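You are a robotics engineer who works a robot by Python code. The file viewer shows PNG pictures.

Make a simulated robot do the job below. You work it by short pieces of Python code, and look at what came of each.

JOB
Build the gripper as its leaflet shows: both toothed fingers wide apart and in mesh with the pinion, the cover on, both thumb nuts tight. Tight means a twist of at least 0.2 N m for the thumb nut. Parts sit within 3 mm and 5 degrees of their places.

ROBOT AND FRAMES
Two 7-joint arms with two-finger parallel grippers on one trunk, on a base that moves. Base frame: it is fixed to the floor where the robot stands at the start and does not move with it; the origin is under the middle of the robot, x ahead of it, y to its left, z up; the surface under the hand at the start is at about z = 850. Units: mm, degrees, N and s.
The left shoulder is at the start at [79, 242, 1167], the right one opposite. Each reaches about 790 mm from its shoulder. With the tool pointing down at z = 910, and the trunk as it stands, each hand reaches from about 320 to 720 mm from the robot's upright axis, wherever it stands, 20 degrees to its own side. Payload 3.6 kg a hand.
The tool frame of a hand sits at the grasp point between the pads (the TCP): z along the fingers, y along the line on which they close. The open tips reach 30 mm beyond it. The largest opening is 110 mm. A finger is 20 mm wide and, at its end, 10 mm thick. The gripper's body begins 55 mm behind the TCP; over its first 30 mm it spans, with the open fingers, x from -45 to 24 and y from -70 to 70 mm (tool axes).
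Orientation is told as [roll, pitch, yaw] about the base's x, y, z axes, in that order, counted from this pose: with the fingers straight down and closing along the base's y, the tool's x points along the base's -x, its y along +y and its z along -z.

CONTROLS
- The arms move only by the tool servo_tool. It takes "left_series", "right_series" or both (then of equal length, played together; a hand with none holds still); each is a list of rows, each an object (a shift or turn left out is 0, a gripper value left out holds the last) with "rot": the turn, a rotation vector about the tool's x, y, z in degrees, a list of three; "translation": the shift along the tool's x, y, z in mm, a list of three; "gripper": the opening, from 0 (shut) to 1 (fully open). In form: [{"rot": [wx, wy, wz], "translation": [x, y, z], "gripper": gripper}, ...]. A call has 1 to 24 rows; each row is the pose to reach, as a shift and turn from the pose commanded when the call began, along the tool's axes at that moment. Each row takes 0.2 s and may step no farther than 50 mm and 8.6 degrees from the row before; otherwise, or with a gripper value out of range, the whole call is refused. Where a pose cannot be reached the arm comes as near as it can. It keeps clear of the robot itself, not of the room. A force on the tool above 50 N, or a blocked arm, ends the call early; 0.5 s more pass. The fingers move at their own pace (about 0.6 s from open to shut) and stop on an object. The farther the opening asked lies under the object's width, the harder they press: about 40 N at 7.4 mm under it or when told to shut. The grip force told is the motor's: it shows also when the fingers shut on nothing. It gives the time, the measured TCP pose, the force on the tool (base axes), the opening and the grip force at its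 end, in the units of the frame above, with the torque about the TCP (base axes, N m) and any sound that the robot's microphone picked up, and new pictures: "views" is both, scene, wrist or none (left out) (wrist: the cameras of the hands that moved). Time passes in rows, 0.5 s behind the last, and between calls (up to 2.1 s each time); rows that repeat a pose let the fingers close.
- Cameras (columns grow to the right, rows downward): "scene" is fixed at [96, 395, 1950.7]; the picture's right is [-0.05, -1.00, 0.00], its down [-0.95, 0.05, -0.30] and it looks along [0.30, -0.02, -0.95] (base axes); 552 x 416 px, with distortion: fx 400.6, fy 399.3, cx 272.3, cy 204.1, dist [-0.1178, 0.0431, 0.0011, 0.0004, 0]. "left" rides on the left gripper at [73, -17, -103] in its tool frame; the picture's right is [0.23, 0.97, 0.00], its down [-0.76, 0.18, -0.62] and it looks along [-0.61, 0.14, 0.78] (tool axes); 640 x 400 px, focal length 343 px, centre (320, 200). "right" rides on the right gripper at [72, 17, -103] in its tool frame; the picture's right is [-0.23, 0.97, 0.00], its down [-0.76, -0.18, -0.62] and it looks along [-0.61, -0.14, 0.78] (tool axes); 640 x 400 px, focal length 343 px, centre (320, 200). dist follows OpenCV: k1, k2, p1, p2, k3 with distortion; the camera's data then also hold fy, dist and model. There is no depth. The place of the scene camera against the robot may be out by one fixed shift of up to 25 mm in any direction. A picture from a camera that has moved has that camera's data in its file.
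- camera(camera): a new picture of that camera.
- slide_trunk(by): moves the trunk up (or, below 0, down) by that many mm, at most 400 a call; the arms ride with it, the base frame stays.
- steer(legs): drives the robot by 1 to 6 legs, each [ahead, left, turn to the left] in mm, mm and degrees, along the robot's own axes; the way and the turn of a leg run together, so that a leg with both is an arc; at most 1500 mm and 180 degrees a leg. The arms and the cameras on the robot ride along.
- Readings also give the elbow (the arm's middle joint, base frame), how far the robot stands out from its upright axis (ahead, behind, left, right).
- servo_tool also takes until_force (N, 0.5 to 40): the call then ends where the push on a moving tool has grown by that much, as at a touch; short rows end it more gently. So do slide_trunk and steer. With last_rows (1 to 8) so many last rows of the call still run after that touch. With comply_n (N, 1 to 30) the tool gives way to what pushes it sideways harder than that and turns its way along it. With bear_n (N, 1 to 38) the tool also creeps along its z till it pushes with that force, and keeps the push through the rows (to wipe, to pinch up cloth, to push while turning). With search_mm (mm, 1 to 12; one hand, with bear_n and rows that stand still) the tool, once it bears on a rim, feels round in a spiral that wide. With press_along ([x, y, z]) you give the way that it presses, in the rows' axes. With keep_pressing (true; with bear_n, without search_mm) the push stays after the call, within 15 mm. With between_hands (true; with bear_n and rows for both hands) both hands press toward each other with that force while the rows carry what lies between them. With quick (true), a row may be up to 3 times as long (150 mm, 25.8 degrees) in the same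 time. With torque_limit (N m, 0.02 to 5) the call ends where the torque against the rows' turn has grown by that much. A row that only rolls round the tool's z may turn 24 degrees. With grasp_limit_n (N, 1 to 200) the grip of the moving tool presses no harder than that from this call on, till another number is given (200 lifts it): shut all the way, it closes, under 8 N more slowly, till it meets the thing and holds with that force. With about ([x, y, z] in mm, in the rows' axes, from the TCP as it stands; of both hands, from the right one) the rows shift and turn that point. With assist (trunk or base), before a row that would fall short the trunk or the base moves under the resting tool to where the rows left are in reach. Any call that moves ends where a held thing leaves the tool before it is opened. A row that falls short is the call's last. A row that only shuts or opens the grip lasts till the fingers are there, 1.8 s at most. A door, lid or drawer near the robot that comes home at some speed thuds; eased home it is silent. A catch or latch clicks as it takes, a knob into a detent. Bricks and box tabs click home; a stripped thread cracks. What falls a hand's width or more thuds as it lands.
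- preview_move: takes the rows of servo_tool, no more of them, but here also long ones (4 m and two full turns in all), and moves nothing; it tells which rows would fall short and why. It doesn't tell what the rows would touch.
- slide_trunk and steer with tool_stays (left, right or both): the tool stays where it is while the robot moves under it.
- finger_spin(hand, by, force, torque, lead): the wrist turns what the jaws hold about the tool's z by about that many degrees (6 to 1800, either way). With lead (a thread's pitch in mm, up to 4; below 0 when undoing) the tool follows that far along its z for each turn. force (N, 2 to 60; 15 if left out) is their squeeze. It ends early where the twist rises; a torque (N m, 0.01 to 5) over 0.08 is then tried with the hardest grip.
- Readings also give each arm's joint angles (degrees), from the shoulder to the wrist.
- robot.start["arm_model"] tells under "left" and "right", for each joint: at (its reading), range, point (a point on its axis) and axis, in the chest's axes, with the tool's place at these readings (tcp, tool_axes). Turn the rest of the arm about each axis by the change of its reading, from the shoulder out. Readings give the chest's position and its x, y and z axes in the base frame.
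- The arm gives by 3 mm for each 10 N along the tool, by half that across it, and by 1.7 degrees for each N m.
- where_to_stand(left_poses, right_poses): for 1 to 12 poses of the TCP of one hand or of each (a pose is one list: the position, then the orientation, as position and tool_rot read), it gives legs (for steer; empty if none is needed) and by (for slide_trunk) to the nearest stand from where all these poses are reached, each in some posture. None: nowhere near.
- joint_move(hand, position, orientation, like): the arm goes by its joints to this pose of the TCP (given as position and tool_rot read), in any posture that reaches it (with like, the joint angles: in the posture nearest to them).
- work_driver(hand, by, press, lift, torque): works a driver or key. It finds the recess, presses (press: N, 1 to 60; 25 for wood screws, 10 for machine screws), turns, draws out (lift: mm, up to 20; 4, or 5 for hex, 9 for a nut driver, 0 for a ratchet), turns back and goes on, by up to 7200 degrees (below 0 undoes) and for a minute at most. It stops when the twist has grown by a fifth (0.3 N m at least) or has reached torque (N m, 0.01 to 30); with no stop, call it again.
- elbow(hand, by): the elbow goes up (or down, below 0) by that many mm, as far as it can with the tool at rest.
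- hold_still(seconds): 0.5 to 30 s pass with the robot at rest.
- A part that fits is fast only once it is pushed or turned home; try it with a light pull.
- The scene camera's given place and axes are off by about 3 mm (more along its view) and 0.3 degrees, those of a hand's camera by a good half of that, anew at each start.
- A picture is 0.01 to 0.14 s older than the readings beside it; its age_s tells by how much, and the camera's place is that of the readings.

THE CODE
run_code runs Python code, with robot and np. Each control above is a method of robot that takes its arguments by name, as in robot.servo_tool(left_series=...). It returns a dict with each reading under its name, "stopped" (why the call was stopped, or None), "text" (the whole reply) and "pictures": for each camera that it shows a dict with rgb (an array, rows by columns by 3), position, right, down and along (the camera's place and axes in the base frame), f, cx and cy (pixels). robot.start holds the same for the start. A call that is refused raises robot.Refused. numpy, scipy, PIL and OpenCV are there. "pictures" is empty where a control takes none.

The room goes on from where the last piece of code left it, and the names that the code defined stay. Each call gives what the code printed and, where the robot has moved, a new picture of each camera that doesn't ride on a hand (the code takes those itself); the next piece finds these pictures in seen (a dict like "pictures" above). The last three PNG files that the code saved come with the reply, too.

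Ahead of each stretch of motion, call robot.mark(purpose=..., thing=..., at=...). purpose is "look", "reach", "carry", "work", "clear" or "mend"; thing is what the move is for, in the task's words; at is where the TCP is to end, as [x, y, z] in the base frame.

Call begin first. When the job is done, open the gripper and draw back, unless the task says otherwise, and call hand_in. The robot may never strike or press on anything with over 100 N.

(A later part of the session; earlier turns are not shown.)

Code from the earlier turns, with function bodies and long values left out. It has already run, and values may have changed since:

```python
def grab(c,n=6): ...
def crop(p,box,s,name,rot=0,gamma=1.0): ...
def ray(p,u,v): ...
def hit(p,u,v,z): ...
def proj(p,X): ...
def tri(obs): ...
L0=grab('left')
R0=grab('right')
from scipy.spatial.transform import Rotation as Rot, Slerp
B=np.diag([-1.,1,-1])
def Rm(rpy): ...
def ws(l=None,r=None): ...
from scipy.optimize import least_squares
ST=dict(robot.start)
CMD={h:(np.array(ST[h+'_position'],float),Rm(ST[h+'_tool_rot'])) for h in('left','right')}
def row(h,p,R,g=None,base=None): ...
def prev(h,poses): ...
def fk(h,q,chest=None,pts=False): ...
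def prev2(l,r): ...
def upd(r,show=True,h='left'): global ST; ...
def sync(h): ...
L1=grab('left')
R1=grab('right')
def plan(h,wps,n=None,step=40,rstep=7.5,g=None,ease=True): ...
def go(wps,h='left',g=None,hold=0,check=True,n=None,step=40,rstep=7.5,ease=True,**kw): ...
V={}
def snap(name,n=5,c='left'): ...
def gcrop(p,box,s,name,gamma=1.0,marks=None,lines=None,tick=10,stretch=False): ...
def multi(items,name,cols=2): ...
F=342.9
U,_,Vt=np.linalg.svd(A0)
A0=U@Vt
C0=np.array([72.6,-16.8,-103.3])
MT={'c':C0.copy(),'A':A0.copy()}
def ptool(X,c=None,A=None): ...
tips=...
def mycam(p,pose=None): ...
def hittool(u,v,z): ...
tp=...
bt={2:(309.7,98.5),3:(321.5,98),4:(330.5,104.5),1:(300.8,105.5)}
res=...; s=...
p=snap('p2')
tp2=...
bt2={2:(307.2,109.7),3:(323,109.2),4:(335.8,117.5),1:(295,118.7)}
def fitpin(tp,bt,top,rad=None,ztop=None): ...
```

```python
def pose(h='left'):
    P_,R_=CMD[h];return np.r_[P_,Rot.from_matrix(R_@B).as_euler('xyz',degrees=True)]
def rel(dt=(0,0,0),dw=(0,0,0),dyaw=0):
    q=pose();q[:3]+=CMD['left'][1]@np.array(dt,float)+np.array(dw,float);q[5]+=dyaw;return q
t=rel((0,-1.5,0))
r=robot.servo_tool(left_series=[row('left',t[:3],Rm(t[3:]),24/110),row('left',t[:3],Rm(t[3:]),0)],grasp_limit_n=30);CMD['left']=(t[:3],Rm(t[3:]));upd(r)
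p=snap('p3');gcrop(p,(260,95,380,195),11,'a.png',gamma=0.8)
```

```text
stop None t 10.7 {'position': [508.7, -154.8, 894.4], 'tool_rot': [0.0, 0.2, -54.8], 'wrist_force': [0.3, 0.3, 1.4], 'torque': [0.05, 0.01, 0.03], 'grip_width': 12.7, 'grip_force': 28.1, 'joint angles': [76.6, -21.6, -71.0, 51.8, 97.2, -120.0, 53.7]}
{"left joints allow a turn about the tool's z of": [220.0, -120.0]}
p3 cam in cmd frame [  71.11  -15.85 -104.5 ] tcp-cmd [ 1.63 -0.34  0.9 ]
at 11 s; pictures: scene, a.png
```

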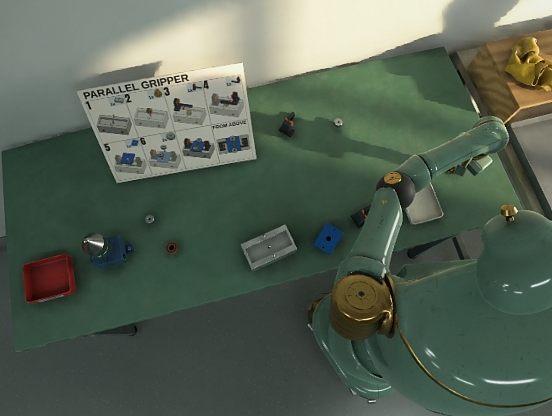

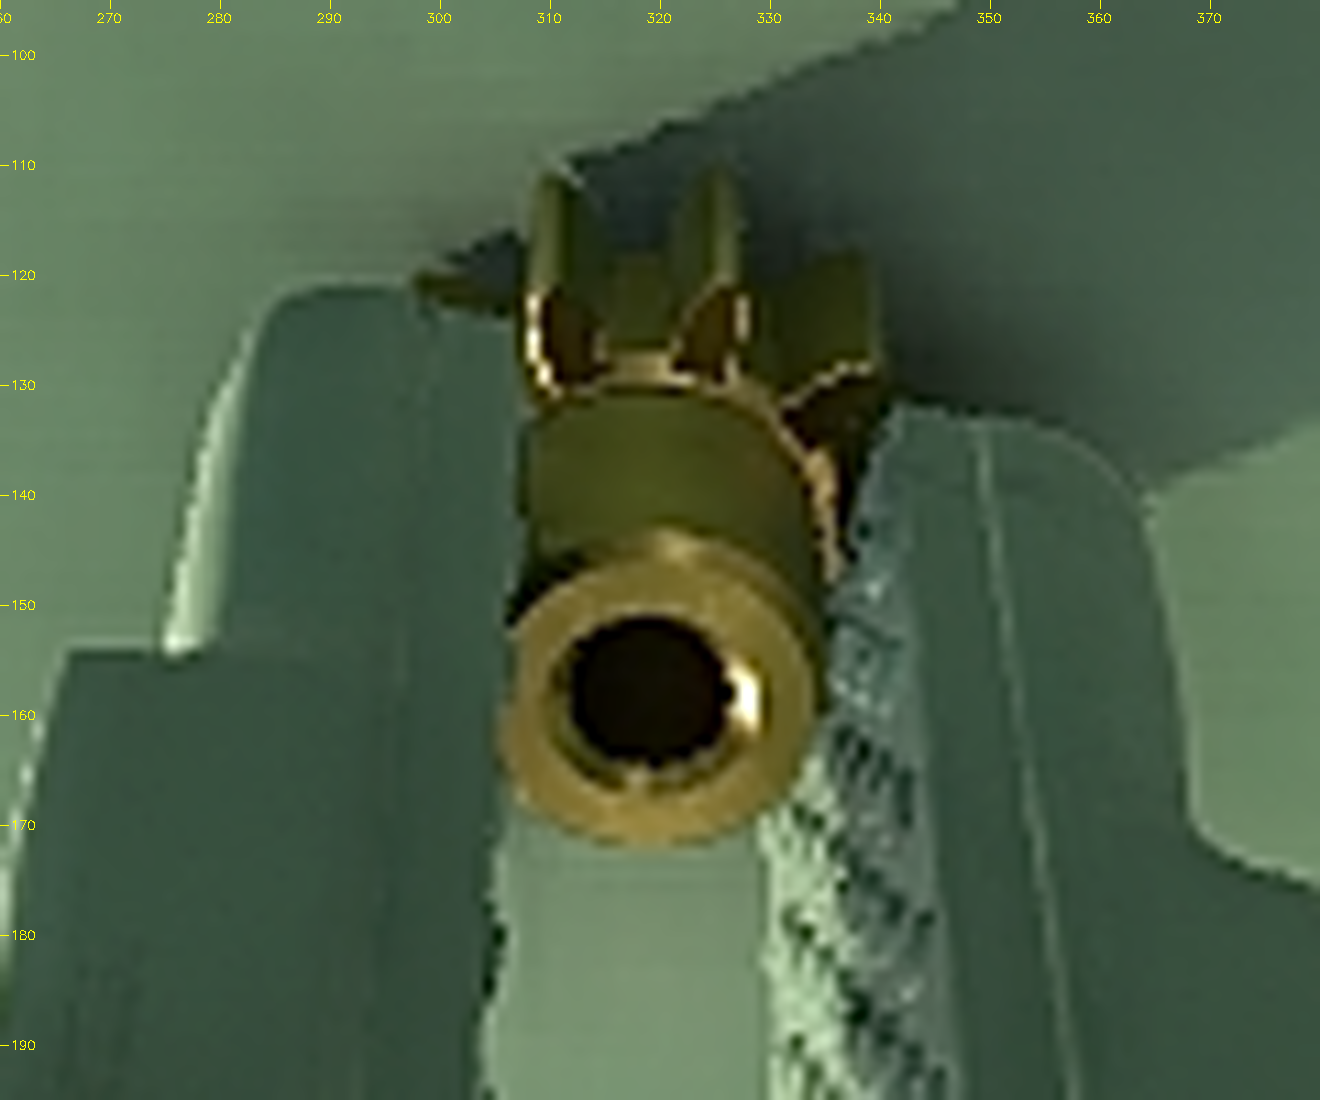

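```python
k=dict(stretch=True,gamma=0.7)
multi([(R0,(372,40,452,122),10,k),(R1,(370,10,450,92),10,k)],'a.png')
a1=mycam(V['a1'])
for nm,u,v,z in[('b1',248.8,42.3,850),('b2',307.8,72.8,850),('t1',246.5,47.3,861),('t2',307.5,78.5,861),('t3',234.2,79.7,861),('t4',293.3,107.5,861),('end',266.8,162.7,861),('top1',247.5,84.7,905),('top2',286.8,103,905),('top3',239.7,104.3,905),('top4',278,121.5,905)]: print(nm,hit(a1,u,v,z))
```

```text
b1 [344.  147.8 850. ]
b2 [383.07 166.51 850.  ]
t1 [344.37 147.85 861.  ]
t2 [383.25 166.47 861.  ]
t3 [354.13 126.67 861.  ]
t4 [393.24 145.73 861.  ]
end [415.91  99.49 861.  ]
top1 [354.84 148.43 905.  ]
top2 [375.86 158.81 905.  ]
top3 [360.25 136.91 905.  ]
top4 [381.39 147.27 905.  ]
at 11 s; pictures: a.png
```

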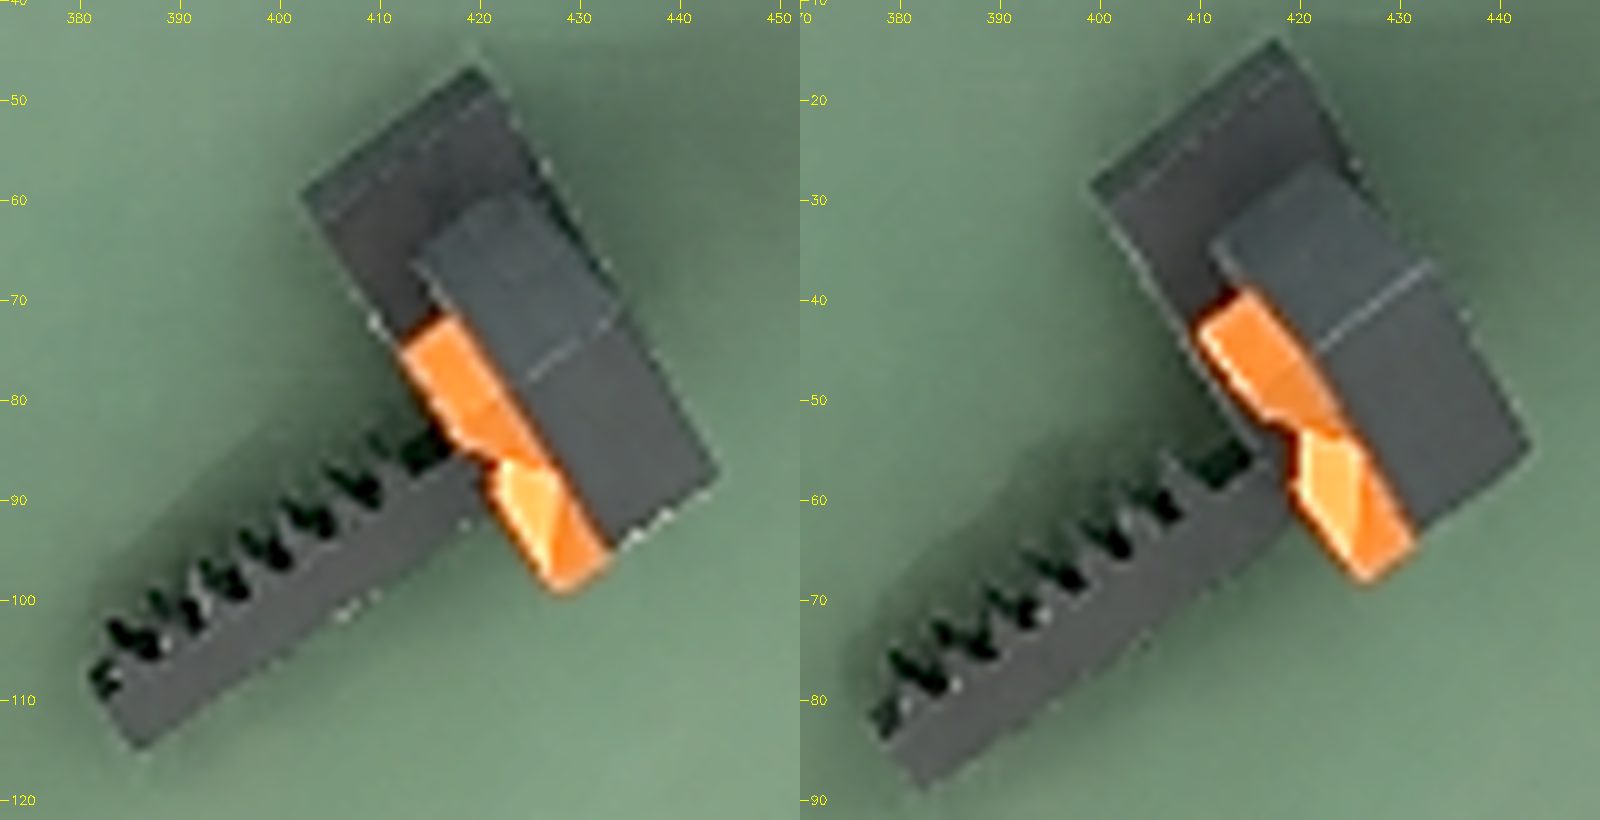

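```python
def sim(pz,X): return proj(mycam(V['a1'],(np.array(pz[:3],float),Rm(pz[3:]))),X)
XX=[[344,148,850],[383,166,850],[416,99,861],[404,94,861],[376,159,905]]
print(sim([388,50,960,0,0,-5],XX))
robot.mark(purpose='carry',thing='pinion',at=[298,409,925])
r=go([[503,-148,935,0,0,-55],[470,-95,960,0,0,-42],[388,50,960,0,0,-5]])
p=snap('a2');crop(p,(0,0,640,400),2,'a.png',gamma=0.8)
gcrop(p,(350,0,550,150),8,'b.png',gamma=0.7,stretch=True)
```

```text
[[500.99  30.07]
 [499.34  99.95]
 [387.09 140.95]
 [384.31 123.37]
 [537.64 128.02]]
stop None t 13.1 {'position': [387.0, 50.0, 959.8], 'tool_rot': [0.1, 0.0, -5.3], 'wrist_force': [0.3, 0.0, -0.1], 'torque': [0.05, 0.01, -0.01], 'grip_width': 12.7, 'grip_force': 28.3, 'joint angles': [89.1, 22.8, -83.5, 123.8, 124.6, -120.3, 136.0]}
{"left joints allow a turn about the tool's z of": [330.0, -110.0]}
a2 cam in cmd frame [  72.95  -18.63 -103.6 ] tcp-cmd [-1.   0.  -0.2]
at 13 s; pictures: scene, a.png, b.png
```

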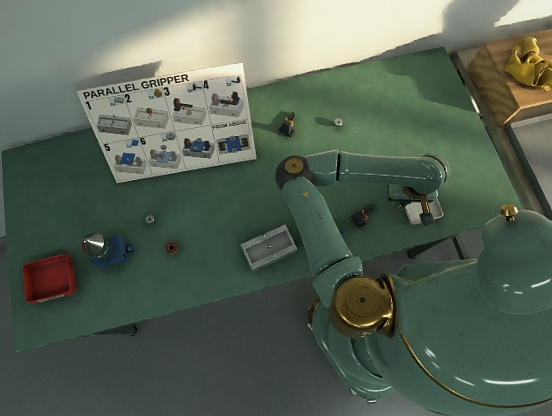

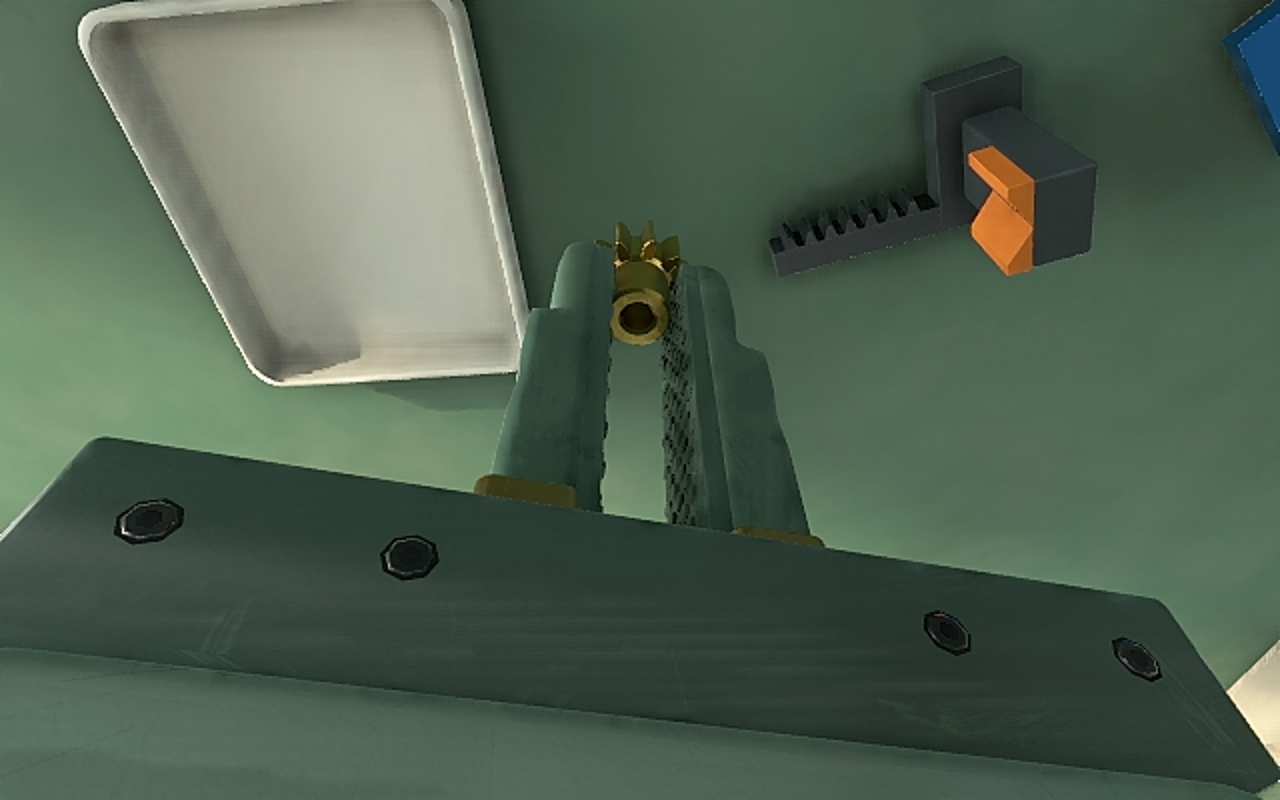

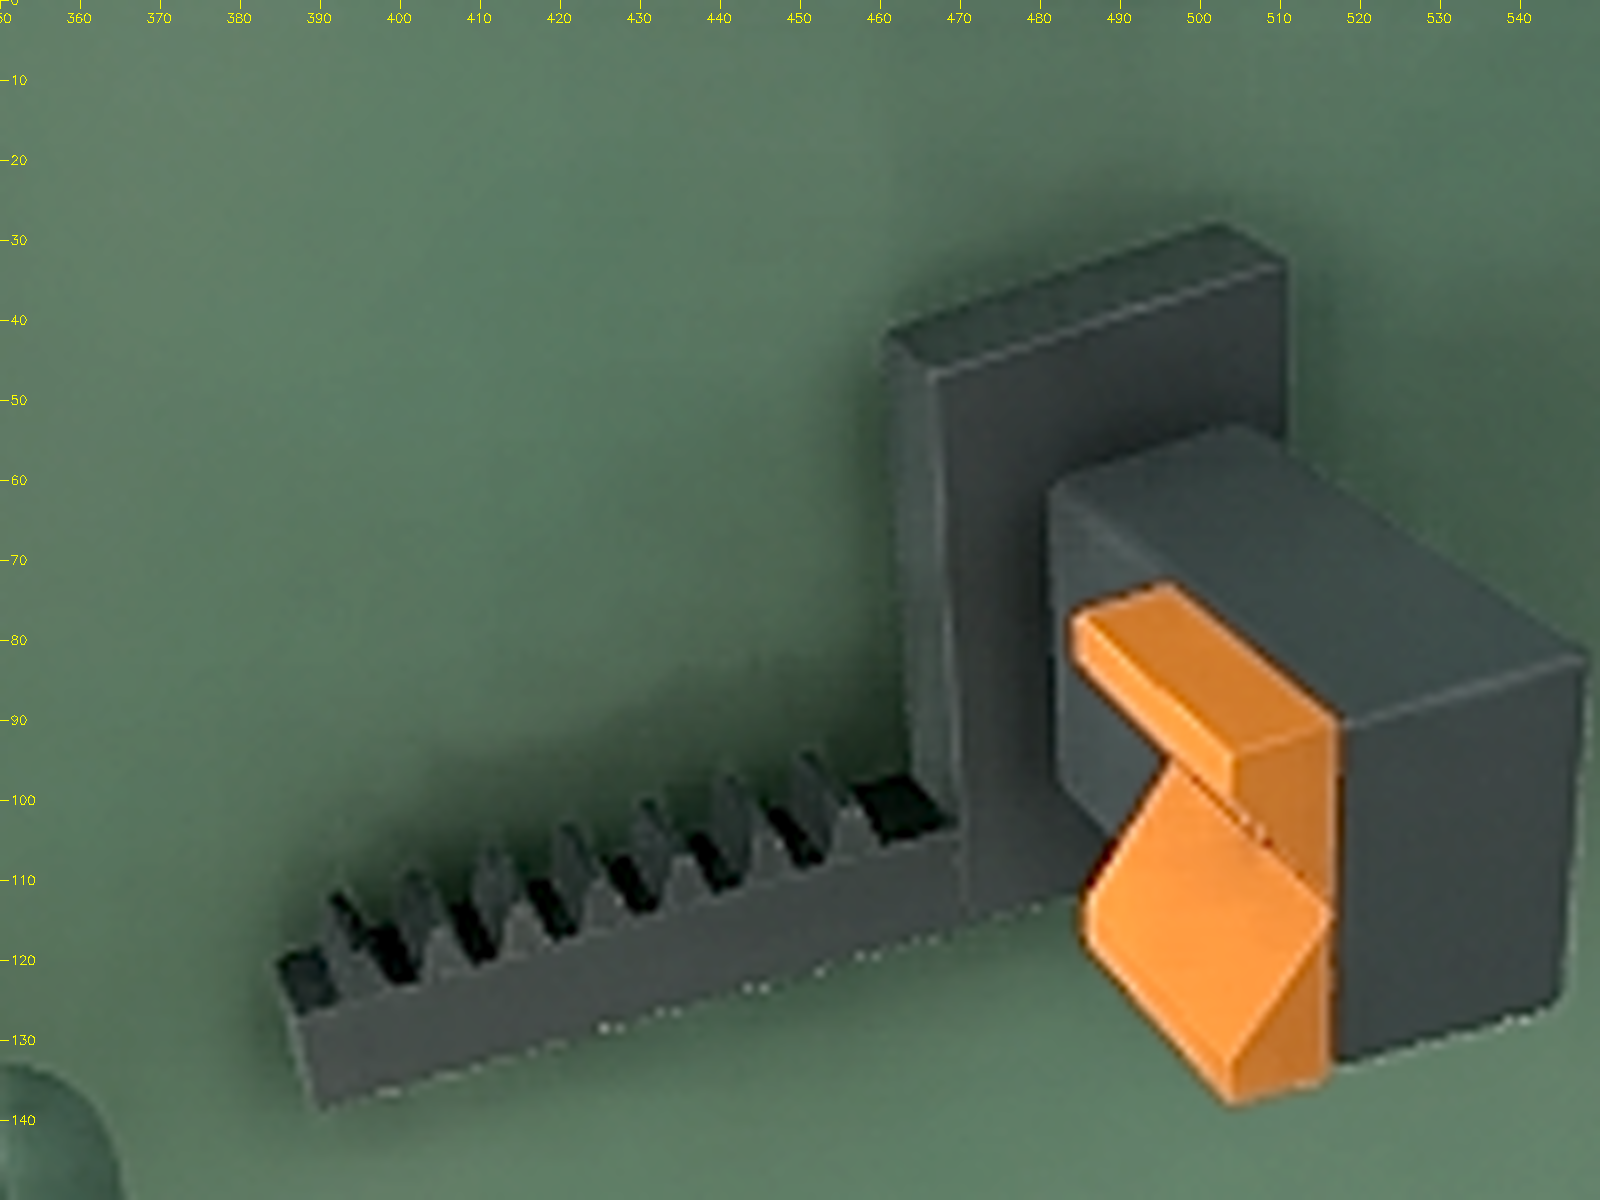

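```python
HX=[[307,486,890],[357,363,890],[288,335,890],[236,458,890],[298,409,890]]
print(sim([315,320,990,0,0,20],HX))
r=go([[365,140,990,0,0,3],[315,320,990,0,0,20]])
p=snap('h1');gcrop(p,(0,0,640,400),2.5,'a.png',gamma=0.8,tick=50)
```

```text
[[510.82 198.25]
 [338.16 170.78]
 [366.81  63.95]
 [577.48 102.62]
 [446.35 139.63]]
Traceback (most recent call last):
  File "code17", line 4, in <module>
    r=go([[365,140,990,0,0,3],[315,320,990,0,0,20]])
  File "code8", line 28, in go
    assert 'every row' in t,t
           ^^^^^^^^^^^^^^^^
AssertionError: left hand would fall short: row 6, 7, 8, 9 (row 6: joint 4 at its end (1 is at the shoulder); short by 36.0 mm and 3.0 degrees; the last pose is in reach with the trunk moved by 100.0 mm; with assist the robot looks for a place from which the rows are in reach)
at 13 s; pictures: scene
```

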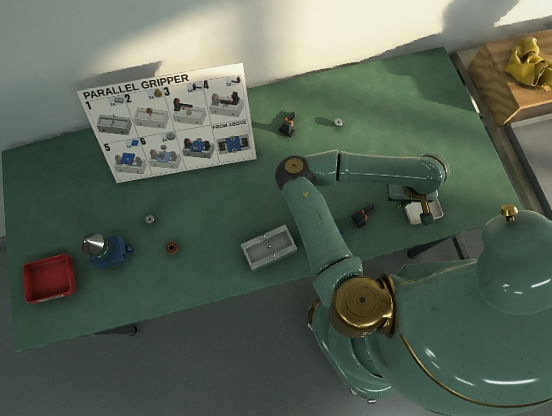

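```python
q=list(ST['left_joint angles'])
for q4 in(144,140,135,130,10,2):
    q[3]=q4;_,_,PP=fk('left',q,pts=True);print(q4,np.linalg.norm(PP[5]-PP[1]))
print(PP[1],ST['chest position'],ST['trunk travel left (down, up)'])
via=[[390,150,990,0,0,3],[385,270,990,0,0,10]]
for e in([350,340,990,0,0,20],[310,409,980,0,0,22],[298,409,960,0,0,22],[298,409,920,0,0,22],[298,409,920,0,0,-68],[270,398,950,0,0,0],[270,398,925,0,0,0],[318,243,900,0,0,-30],[318,243,890,0,0,-30],[318,360,950,0,0,22]):
    print(e,prev('left',via+[[350,380,990,0,0,15],e]))
```

```text
144 241.9995630204778
140 261.037152271632
135 284.40400228468854
130 307.24679677389526
10 602.8773074762781
2 601.0002212022799
[ 114.2   241.   1168.01] [95.0, -0.4, 1170.9] [-283.0, 480.0]
[350, 340, 990, 0, 0, 20] every row is in reach
[310, 409, 980, 0, 0, 22] every row is in reach
[298, 409, 960, 0, 0, 22] every row is in reach
[298, 409, 920, 0, 0, 22] every row is in reach
[298, 409, 920, 0, 0, -68] every row is in reach
[270, 398, 950, 0, 0, 0] left hand would fall short: row 4 (row 4: joint 4 at its end (1 is at the shoulder); short by 39.0 mm and 6.0 degrees; the last pose is in reach with the trunk moved by 50.0 mm; with assist the robot looks for a place from which the rows are in reach)
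[270, 398, 925, 0, 0, 0] left hand would fall short: row 4 (row 4: joint 4 at its end (1 is at the shoulder); short by 41.0 mm and 6.0 degrees; the last pose is in reach with the trunk moved by 50.0 mm; with assist the robot looks for a place from which the rows are in reach)
[318, 243, 900, 0, 0, -30] left hand would fall short: row 4 (row 4: joint 4 at its end (1 is at the shoulder); short by 103.0 mm and 27.0 degrees; the last pose is in reach with the trunk moved by 50.0 mm; with assist the robot looks for a place from which the rows are in reach)
[318, 243, 890, 0, 0, -30] left hand would fall short: row 4 (row 4: joint 4 at its end (1 is at the shoulder); short by 106.0 mm and 27.0 degrees; the last pose is in reach with the trunk moved by 50.0 mm; with assist the robot looks for a place from which the rows are in reach)
[318, 360, 950, 0, 0, 22] left hand would fall short: row 4 (row 4: joint 4 at its end (1 is at the shoulder); short by 7.0 mm and 1.0 degrees; the last pose is in reach with the trunk moved by 50.0 mm; with assist the robot looks for a place from which the rows are in reach)
at 13 s; pictures: scene
```

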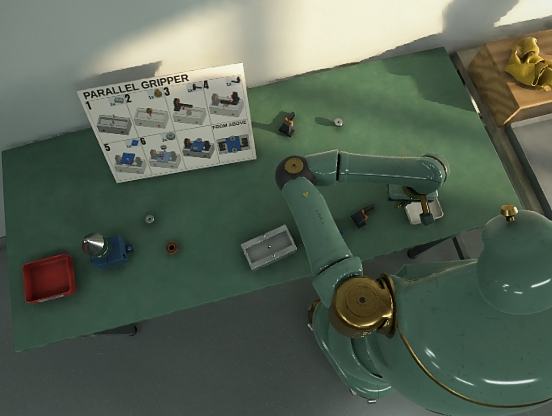

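```python
r=robot.slide_trunk(by=60);upd(r);print(r['chest position'],r['chest axes'],r['right_position'])
_,_,PP=fk('left',ST['left_joint angles'],pts=True);print(PP[1])
print(fk('left',ST['left_joint angles'])[0]); p=grab('left',3);print(p['position']-Rm(ST['left_tool_rot'])@C0)
for nm,w in{'fB':[660,337,1110],'n1':[682,178,1075],'n2':[399,746,1075],'stud':[270,398,1125],'cover':[318,243,1080]}.items(): print(nm,np.linalg.norm(PP[1]-w))
```

```text
stop None t 14.4 {'position': [389.4, 49.2, 1019.5], 'tool_rot': [0.0, 0.2, -5.1], 'wrist_force': [-0.9, 0.6, -0.1], 'torque': [0.01, 0.04, -0.02], 'grip_width': 12.7, 'grip_force': 27.8, 'joint angles': [112.4, 20.3, -109.6, 120.2, 120.7, -83.9, 115.2]}
[76.2, -0.0, 1230.5] [[0.9937, 0.0, -0.1119], [0.0, 1.0, 0.0002], [0.1119, -0.0002, 0.9937]] [372.5, -410.6, 1209.4]
[  95.5   241.4  1228.58]
[ 388.05   49.73 1020.36]
[ 389.95   49.91 1019.25]
fB 584.6842013436557
n1 609.5760584544457
n2 608.5365943868576
stud 256.3211331284953
cover 267.5481356776253
at 14 s; pictures: scene
```

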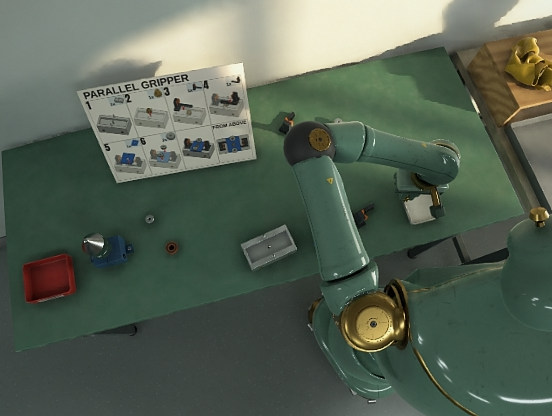

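```python
CMD['left']=(np.array([389,49.7,1019.7]),Rm([0,0.05,-5.1]))
print(sim([328,335,985,0,0,20],HX))
r=go([[365,200,1005,0,0,8],[328,335,985,0,0,20]])
p=snap('h1');gcrop(p,(0,0,640,400),2.5,'a.png',gamma=0.8,tick=50)
```

```text
[[515.45 181.4 ]
 [331.05 150.83]
 [360.42  29.61]
 [588.62  73.99]
 [446.84 115.91]]
stop None t 16.7 {'position': [326.5, 332.6, 985.4], 'tool_rot': [0.0, 0.1, 19.9], 'wrist_force': [0.3, -0.7, -0.9], 'torque': [-0.01, 0.0, 0.0], 'grip_width': 12.7, 'grip_force': 28.4, 'joint angles': [118.9, 86.1, -126.3, 141.5, 109.4, -96.4, 104.9]}
{"left joints allow a turn about the tool's z of": [270.0, -60.0]}
h1 cam in cmd frame [  73.92  -17.15 -104.3 ] tcp-cmd [-1.5 -2.4  0.4]
at 17 s; pictures: scene, a.png
```

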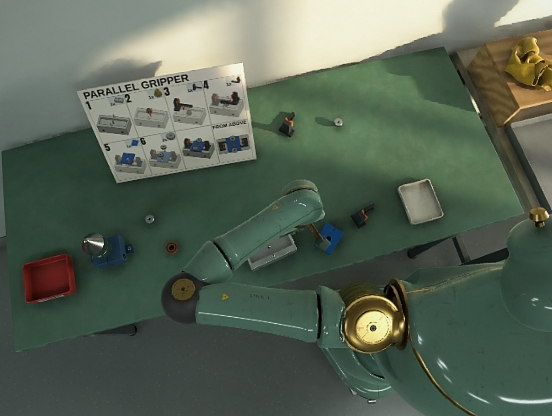

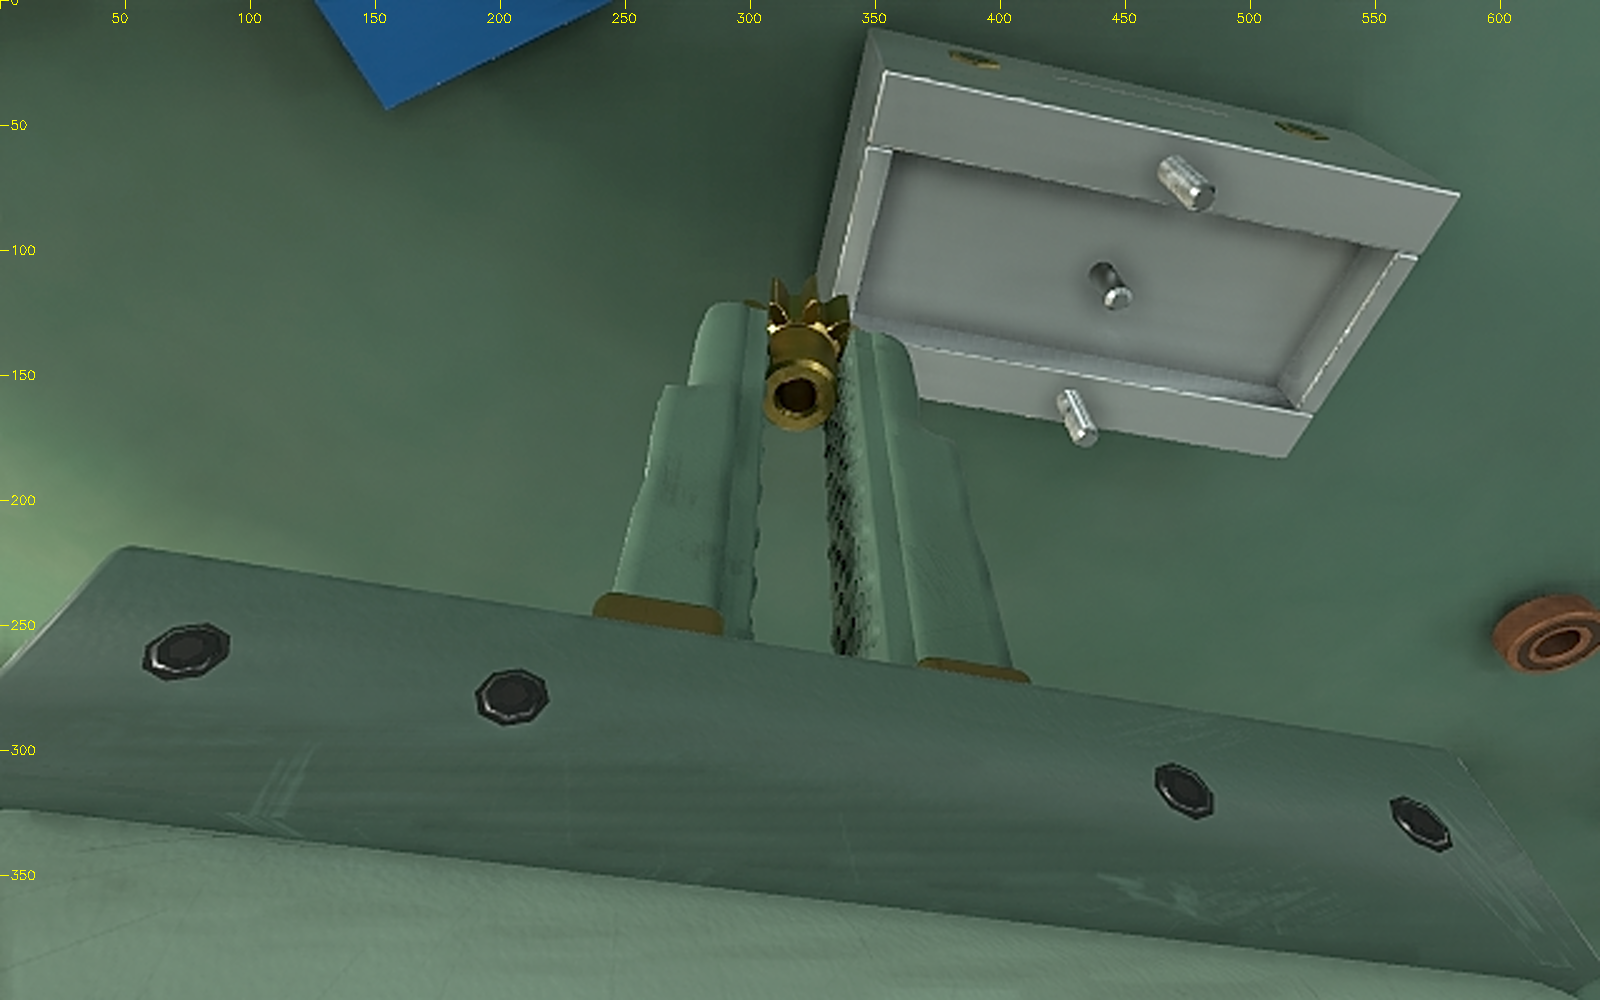

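```python
gcrop(V['h1'],(320,0,480,130),10,'a.png',stretch=True)
gcrop(V['h1'],(415,40,595,190),9,'b.png',stretch=True)
FN=['Lb','W','Hb','Lr','br','bt','a0','pitch','wp','atb','af','Hp','ap','zp']
F0=dict(zip(FN,[23.5,21.5,11,75,12.5,8,31,6.283,11.5,4,17,55,23,30]))
def fpts(d):
    g=type('o',(),d);P={'b_br':(0,-g.W,0),'b_bl':(0,g.W,0),'b_fr':(g.Lb,-g.W,0),'t_br':(0,-g.W,g.Hb),'t_bl':(0,g.W,g.Hb),'t_fr':(g.Lb,-g.W,g.Hb),'t_fl':(g.Lb,g.W,g.Hb),
    'e_ot':(g.Lr,g.W,g.Hb),'e_ob':(g.Lr,g.W,0),'e_rt':(g.Lr,g.br,g.Hb),'e_rb':(g.Lr,g.br,0),'p_br':(g.atb,-g.wp,g.Hp),'p_bl':(g.atb,g.wp,g.Hp),'p_fr':(g.af,-g.wp,g.Hp),'p_fl':(g.af,g.wp,g.Hp),
    'o_r':(g.ap,-g.wp,g.Hp-0.5),'o_l':(g.ap,g.wp,g.Hp-0.5),'o_rb':(g.ap,-g.wp,g.zp),'o_lb':(g.ap,g.wp,g.zp),'q_fr':(g.af,-g.wp,g.Hb),'q_fl':(g.af,g.wp,g.Hb)}
    for i in range(7): P['tt%d'%i]=(g.a0+i*g.pitch,g.bt,g.Hb);P['tb%d'%i]=(g.a0+i*g.pitch,g.bt,0)
    return {k:np.array(v,float) for k,v in P.items()}
OF={'a2':dict(b_br=(502.7,27.5),b_fr=(460.5,41.3),t_br=(511,32.5),t_fr=(466.5,47),t_fl=(471,116),e_ot=(389.5,139),e_rt=(386.8,127.5),e_rb=(384.3,120.2),p_br=(548.8,82),p_fr=(517.3,91),p_bl=(545,125.5),p_fl=(516.5,134),o_r=(504,94.5),o_l=(503.7,138.3),o_rb=(483.7,77.3),q_fr=(481.3,60.3)),
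'a1':dict(b_br=(248.8,42.3),b_bl=(307.8,72.8),t_br=(246.5,47.3),t_bl=(307.5,78.5),t_fr=(234.2,79.7),t_fl=(293.3,107.5),e_ot=(266.8,162.7),p_br=(247.5,84.7),p_bl=(286.8,103),p_fr=(239.7,104.3),p_fl=(278,121.5),o_l=(273.7,132.2),o_r=(233.8,114.3))}
for i,(t,b) in enumerate(zip([(456.5,100.8),(446.3,103.8),(436,107),(425.5,110),(415,112.8),(405,115.8),(394.8,118.7)],[(451,93.7),(441,96.5),(431,99.7),(421.3,102.7),(411.6,105.7),(402,108.5),(392,111.3)])):
    OF['a2']['tt%d'%i]=t;OF['a2']['tb%d'%i]=b
def Rz(a): return Rot.from_euler('z',a,degrees=True).as_matrix()
def meas(p):
    # best guess of the true hand pose: mean of the TCP reading, the camera reading and the command
    Rc=np.array([p['right'],p['down'],p['along']]).T@A0.T
    R=Rot.from_matrix([Rc,p['tcp'][1],p['cmd'][1]]).mean([1,1,0.5]).as_matrix()
    return (p['tcp'][0]+(p['position']-R@C0)+0.5*p['cmd'][0])/2.5,R
def wproj(X,ps,d=np.zeros(6)):
    R=Rot.from_rotvec(d[3:],degrees=True).as_matrix()@ps[1]; return ptool((np.atleast_2d(X)-ps[0]-d[:3])@R)
def ba(obs,ptsf,names,d0,pose0,fix={},sp=0.6,sr=0.1,zprior=None):
    vs=list(obs);ms=[meas(V[v]) for v in vs];n=len(names)
    def res(x):
        d=dict(d0);d.update(zip(names,x[4:4+n]));P=ptsf(d);R=Rz(x[3]);e=[]
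        for i,v in enumerate(vs):
            dd=x[4+n+6*i:10+n+6*i];X=np.array([P[k] for k in obs[v]])@R.T+x[:3]
            e+=list(np.ravel(wproj(X,ms[i],dd)-np.array(list(obs[v].values())))/0.4)
        for i,v in enumerate(vs):
            dd=x[4+n+6*i:10+n+6*i];e+=list(dd[:3]/sp)+list(dd[3:]/sr)
        e+=[(d[k]-v)/s_ for k,(v,s_) in fix.items()]+[(d[k]-d0[k])/30 for k in names]
        if zprior: e.append((x[2]-zprior[0])/zprior[1])
        return np.array(e)
    s=least_squares(res,np.r_[pose0,[d0[k] for k in names],np.zeros(6*len(vs))],loss='soft_l1',f_scale=2)
    sd=np.sqrt(np.diag(np.linalg.inv(s.jac.T@s.jac)));d=dict(d0);d.update(zip(names,s.x[4:4+n]))
    print('pose',s.x[:4],'+-',sd[:4]);print({k:round(float(d[k]),2) for k in names});j=0
    for i,v in enumerate(vs):
        e=s.fun[j:j+2*len(obs[v])].reshape(-1,2)*0.4;j+=2*len(obs[v]);dd=s.x[4+n+6*i:10+n+6*i]
        print(v,'d',dd,'true-cmd',ms[i][0]+dd[:3]-V[v]['cmd'][0],'rms',np.sqrt((e**2).mean()).round(2),{k:q.round(1).tolist() for k,q in zip(obs[v],e) if np.abs(q).max()>0.9})
    return s.x[:4],d
FA,FD=ba(OF,fpts,FN,F0,[363.5,157,850,-64])
FA,FD=ba(OF,fpts,FN,F0,[363.5,157,850,-64],fix={'pitch':(6.283,0.002)})
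```

```text
pose [362.36 157.7  849.43 -64.02] +- [0.51 0.5  1.23 0.15]
{'Lb': 23.27, 'W': 21.7, 'Hb': 11.14, 'Lr': 75.07, 'br': 12.91, 'bt': 8.48, 'a0': 30.99, 'pitch': 6.33, 'wp': 11.68, 'atb': 2.91, 'af': 16.02, 'Hp': 57.65, 'ap': 22.45, 'zp': 33.22}
a2 d [ 0.29 -0.07  0.23 -0.   -0.03 -0.02] true-cmd [-0.32 -0.82  0.26] rms 0.32 {'p_fr': [1.0, -0.2], 'p_bl': [-0.0, 1.1], 'o_l': [-0.7, -1.0]}
a1 d [-0.29  0.07 -0.23 -0.    0.01  0.  ] true-cmd [-0.98  0.88  0.04] rms 0.58 {'o_l': [0.0, -1.4], 'o_r': [2.2, -0.2]}
pose [362.23 157.59 850.13 -64.01] +- [0.5  0.49 0.97 0.15]
{'Lb': 23.2, 'W': 21.64, 'Hb': 11.09, 'Lr': 74.85, 'br': 12.84, 'bt': 8.44, 'a0': 30.97, 'pitch': 6.28, 'wp': 11.65, 'atb': 2.91, 'af': 15.98, 'Hp': 57.43, 'ap': 22.39, 'zp': 33.09}
a2 d [ 0.32  0.18  0.2   0.01 -0.04 -0.02] true-cmd [-0.29 -0.57  0.23] rms 0.32 {'p_fr': [1.0, -0.2], 'p_bl': [-0.0, 1.1], 'o_l': [-0.7, -1.0]}
a1 d [-0.32 -0.18 -0.2  -0.01  0.01  0.  ] true-cmd [-1.01  0.64  0.07] rms 0.58 {'o_l': [-0.0, -1.4], 'o_r': [2.2, -0.3]}
at 17 s; pictures: a.png, b.png
```

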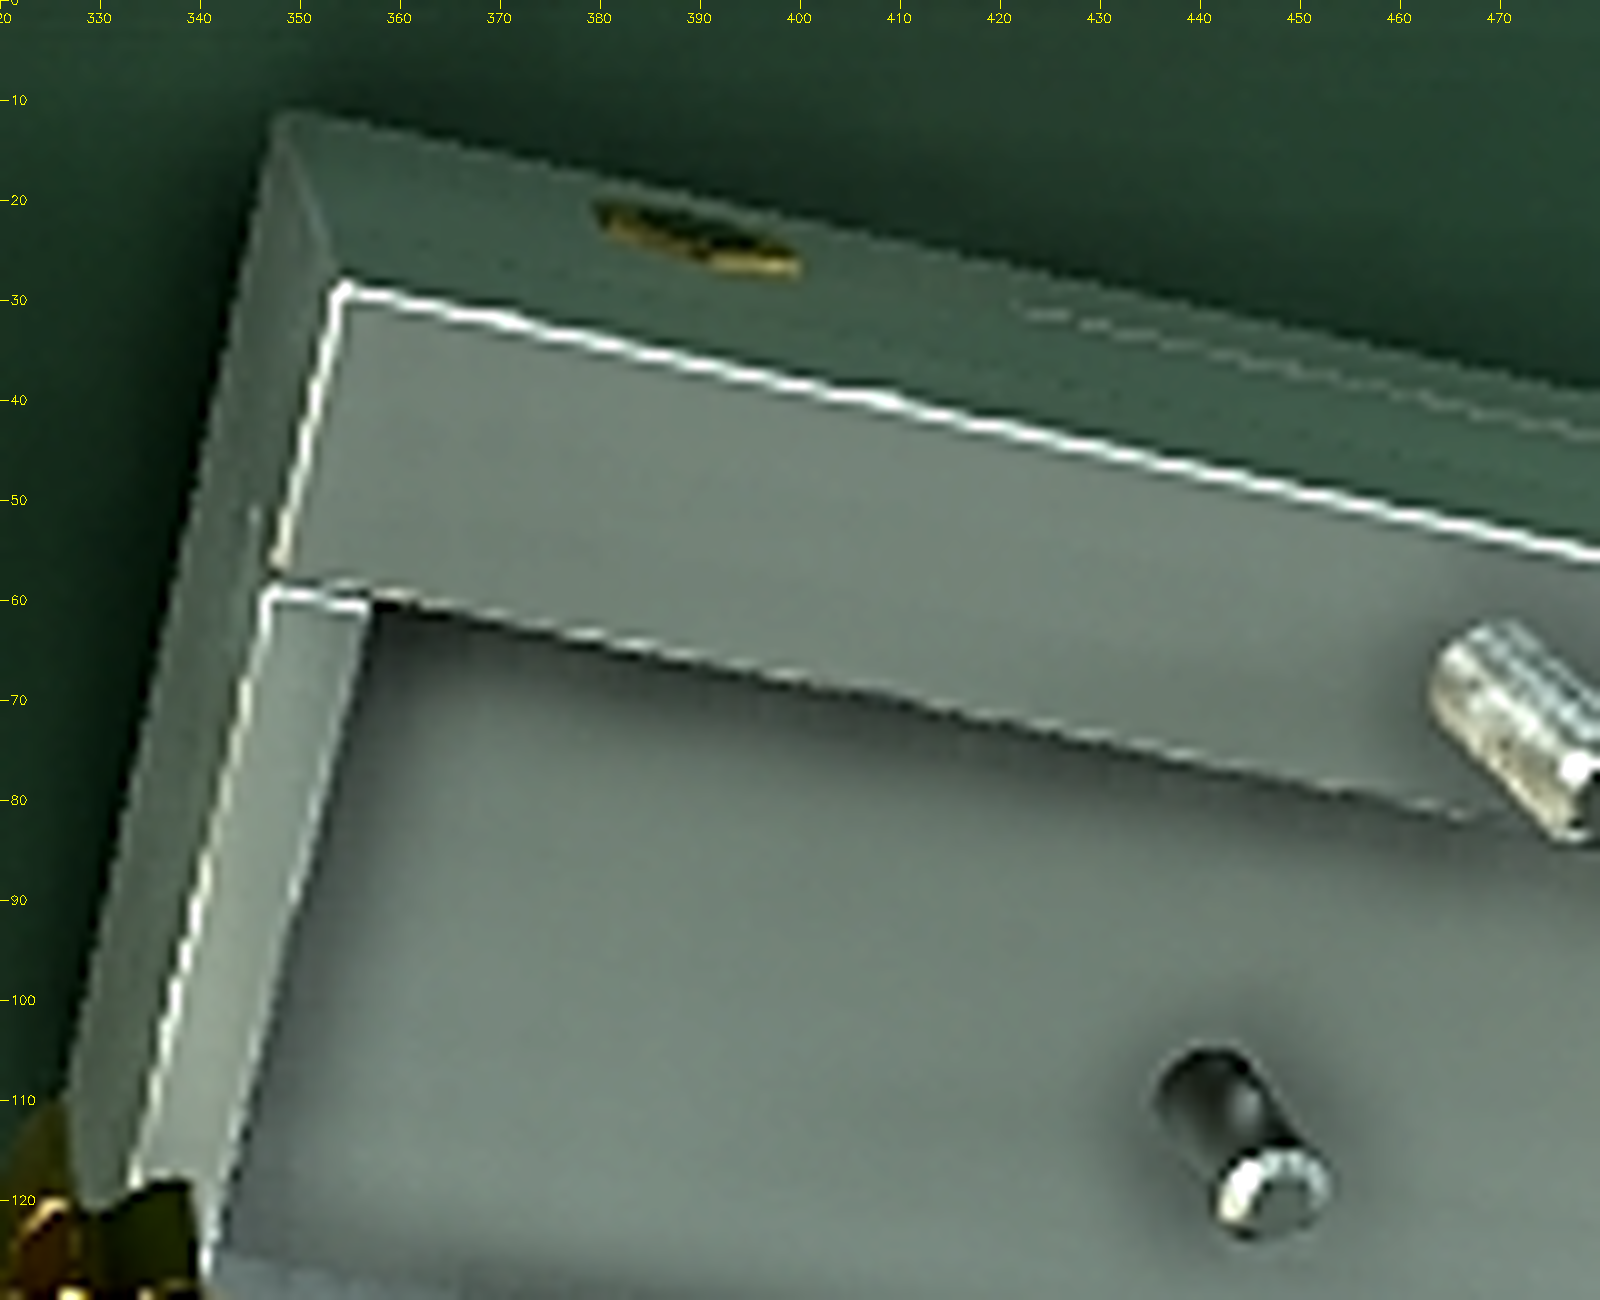

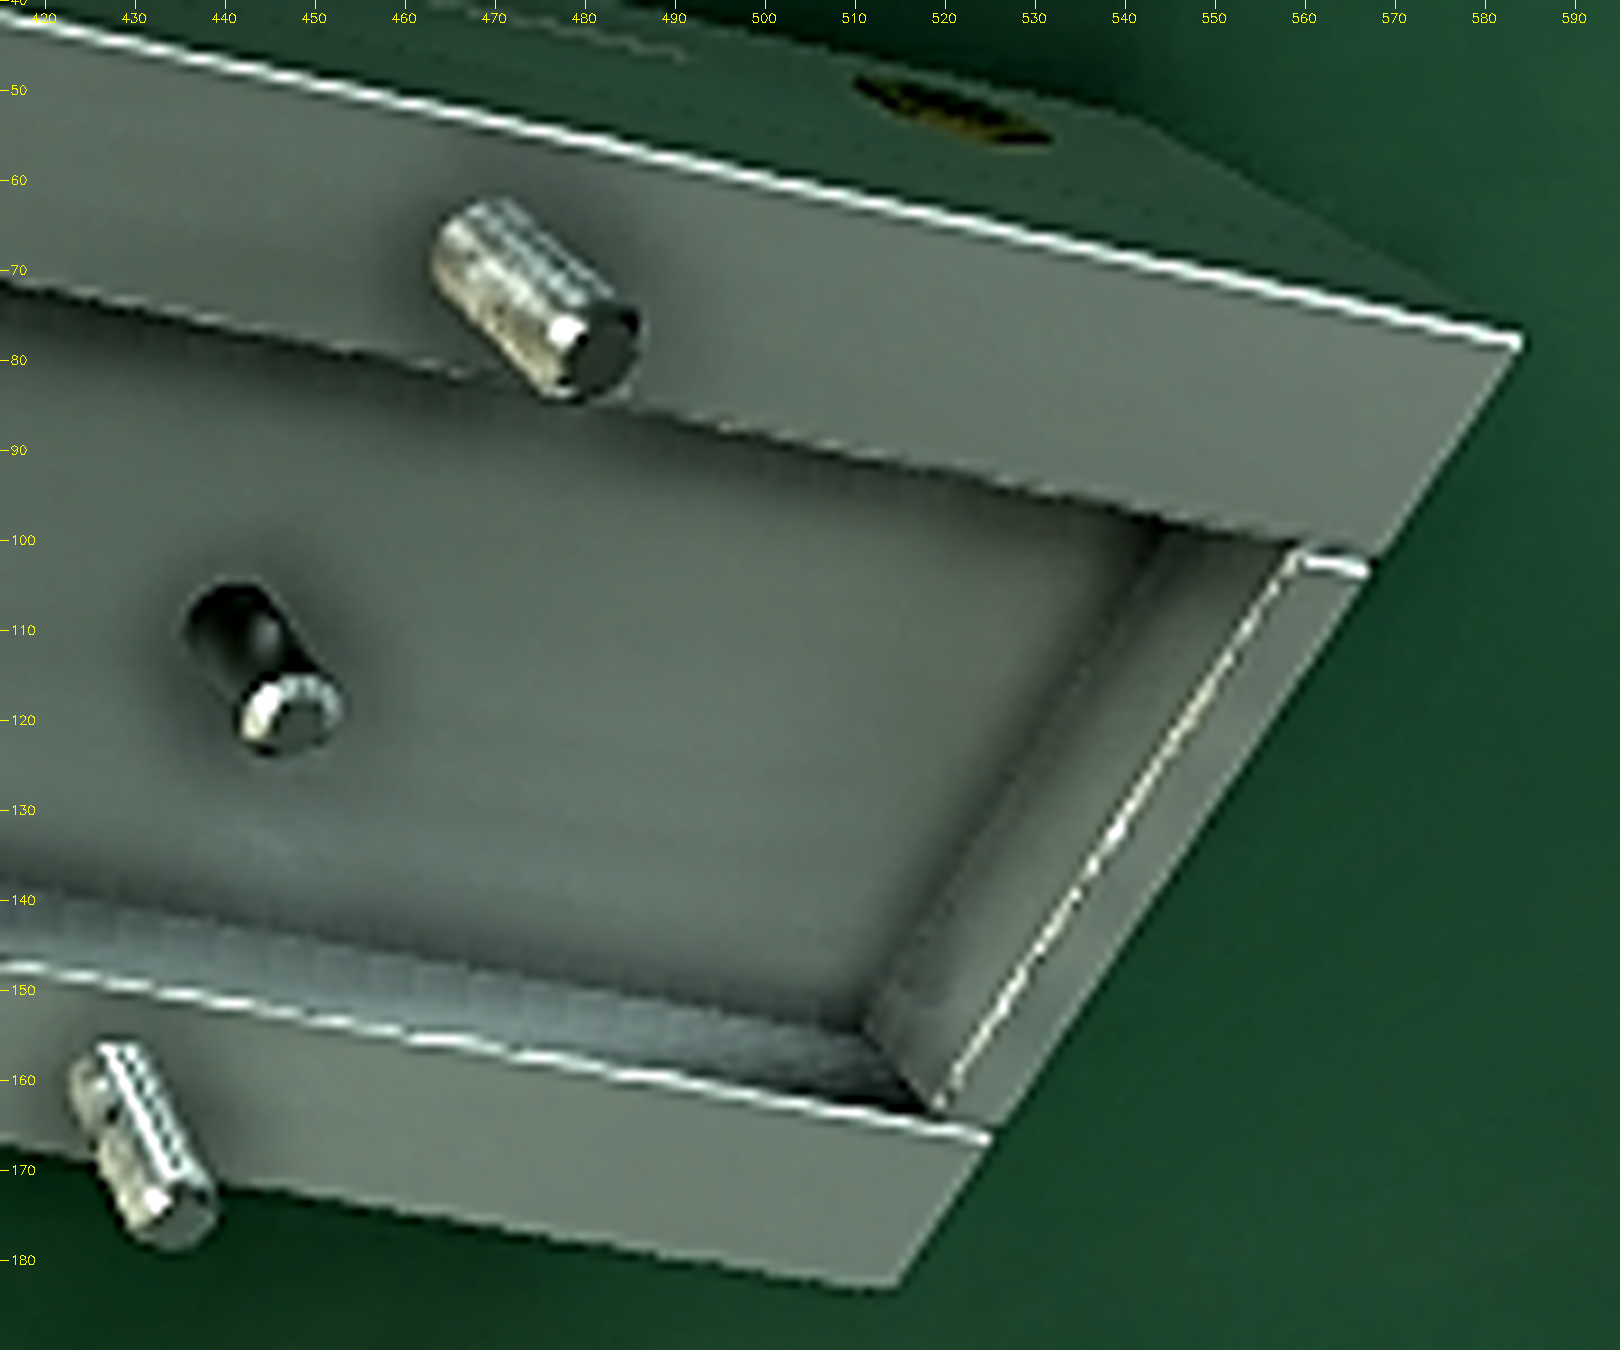

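```python
HN=['Lo','Wo','H','Li','Wi','Hf','Hpin','S','Hs']
H0=dict(zip(HN,[67,38,40,62,22,28,44,30,58]))
def hpts(d):
    g=type('o',(),d);P={}
    for a,su in(('r',1),('l',-1)):
        for b,sv in(('n',-1),('f',1)):
            P['b'+b+a]=(su*g.Lo,sv*g.Wo,0);P['t'+b+a]=(su*g.Lo,sv*g.Wo,g.H);P['i'+b+a]=(su*g.Li,sv*g.Wi,g.H);P['f'+b+a]=(su*g.Li,sv*g.Wi,g.Hf)
    P.update(pt=(0,0,g.Hpin),pb=(0,0,g.Hf),snt=(0,-g.S,g.Hs),snb=(0,-g.S,g.H),sft=(0,g.S,g.Hs),sfb=(0,g.S,g.H))
    return {k:np.array(v,float) for k,v in P.items()}
OH={'h1':dict(bnr=(347.8,10.5),tnr=(354,28.5),tnl=(584.7,78),bnl=(542,53),tfl=(514.5,184),inr=(357.2,59.6),inl=(560,100.3),ifl=(517.6,165),ffl=(510.7,154.5),pt=(448.2,120.3),pb=(440.7,109.5),snt=(481.7,80.3),snb=(468.8,67.3),sft=(434.8,175.7),sfb=(427.3,159.5))}
HP,HD=ba(OH,hpts,HN,H0,[298,409,850,-68],zprior=(850,0.3))
k=dict(stretch=True)
multi([(L0,(295,200,381,258),14,k),(L1,(300,178,390,236),14,k)],'a.png',1)
```

```text
pose [296.76 404.29 850.   -68.12] +- [0.64 0.77 0.3  0.13]
{'Lo': 66.0, 'Wo': 36.69, 'H': 47.23, 'Li': 60.37, 'Wi': 22.26, 'Hf': 35.41, 'Hpin': 51.18, 'S': 29.57, 'Hs': 66.3}
h1 d [ 0.   -0.   -0.    0.02 -0.04  0.  ] true-cmd [-1.1  -1.3   0.52] rms 0.31 {}
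at 17 s; pictures: a.png
```

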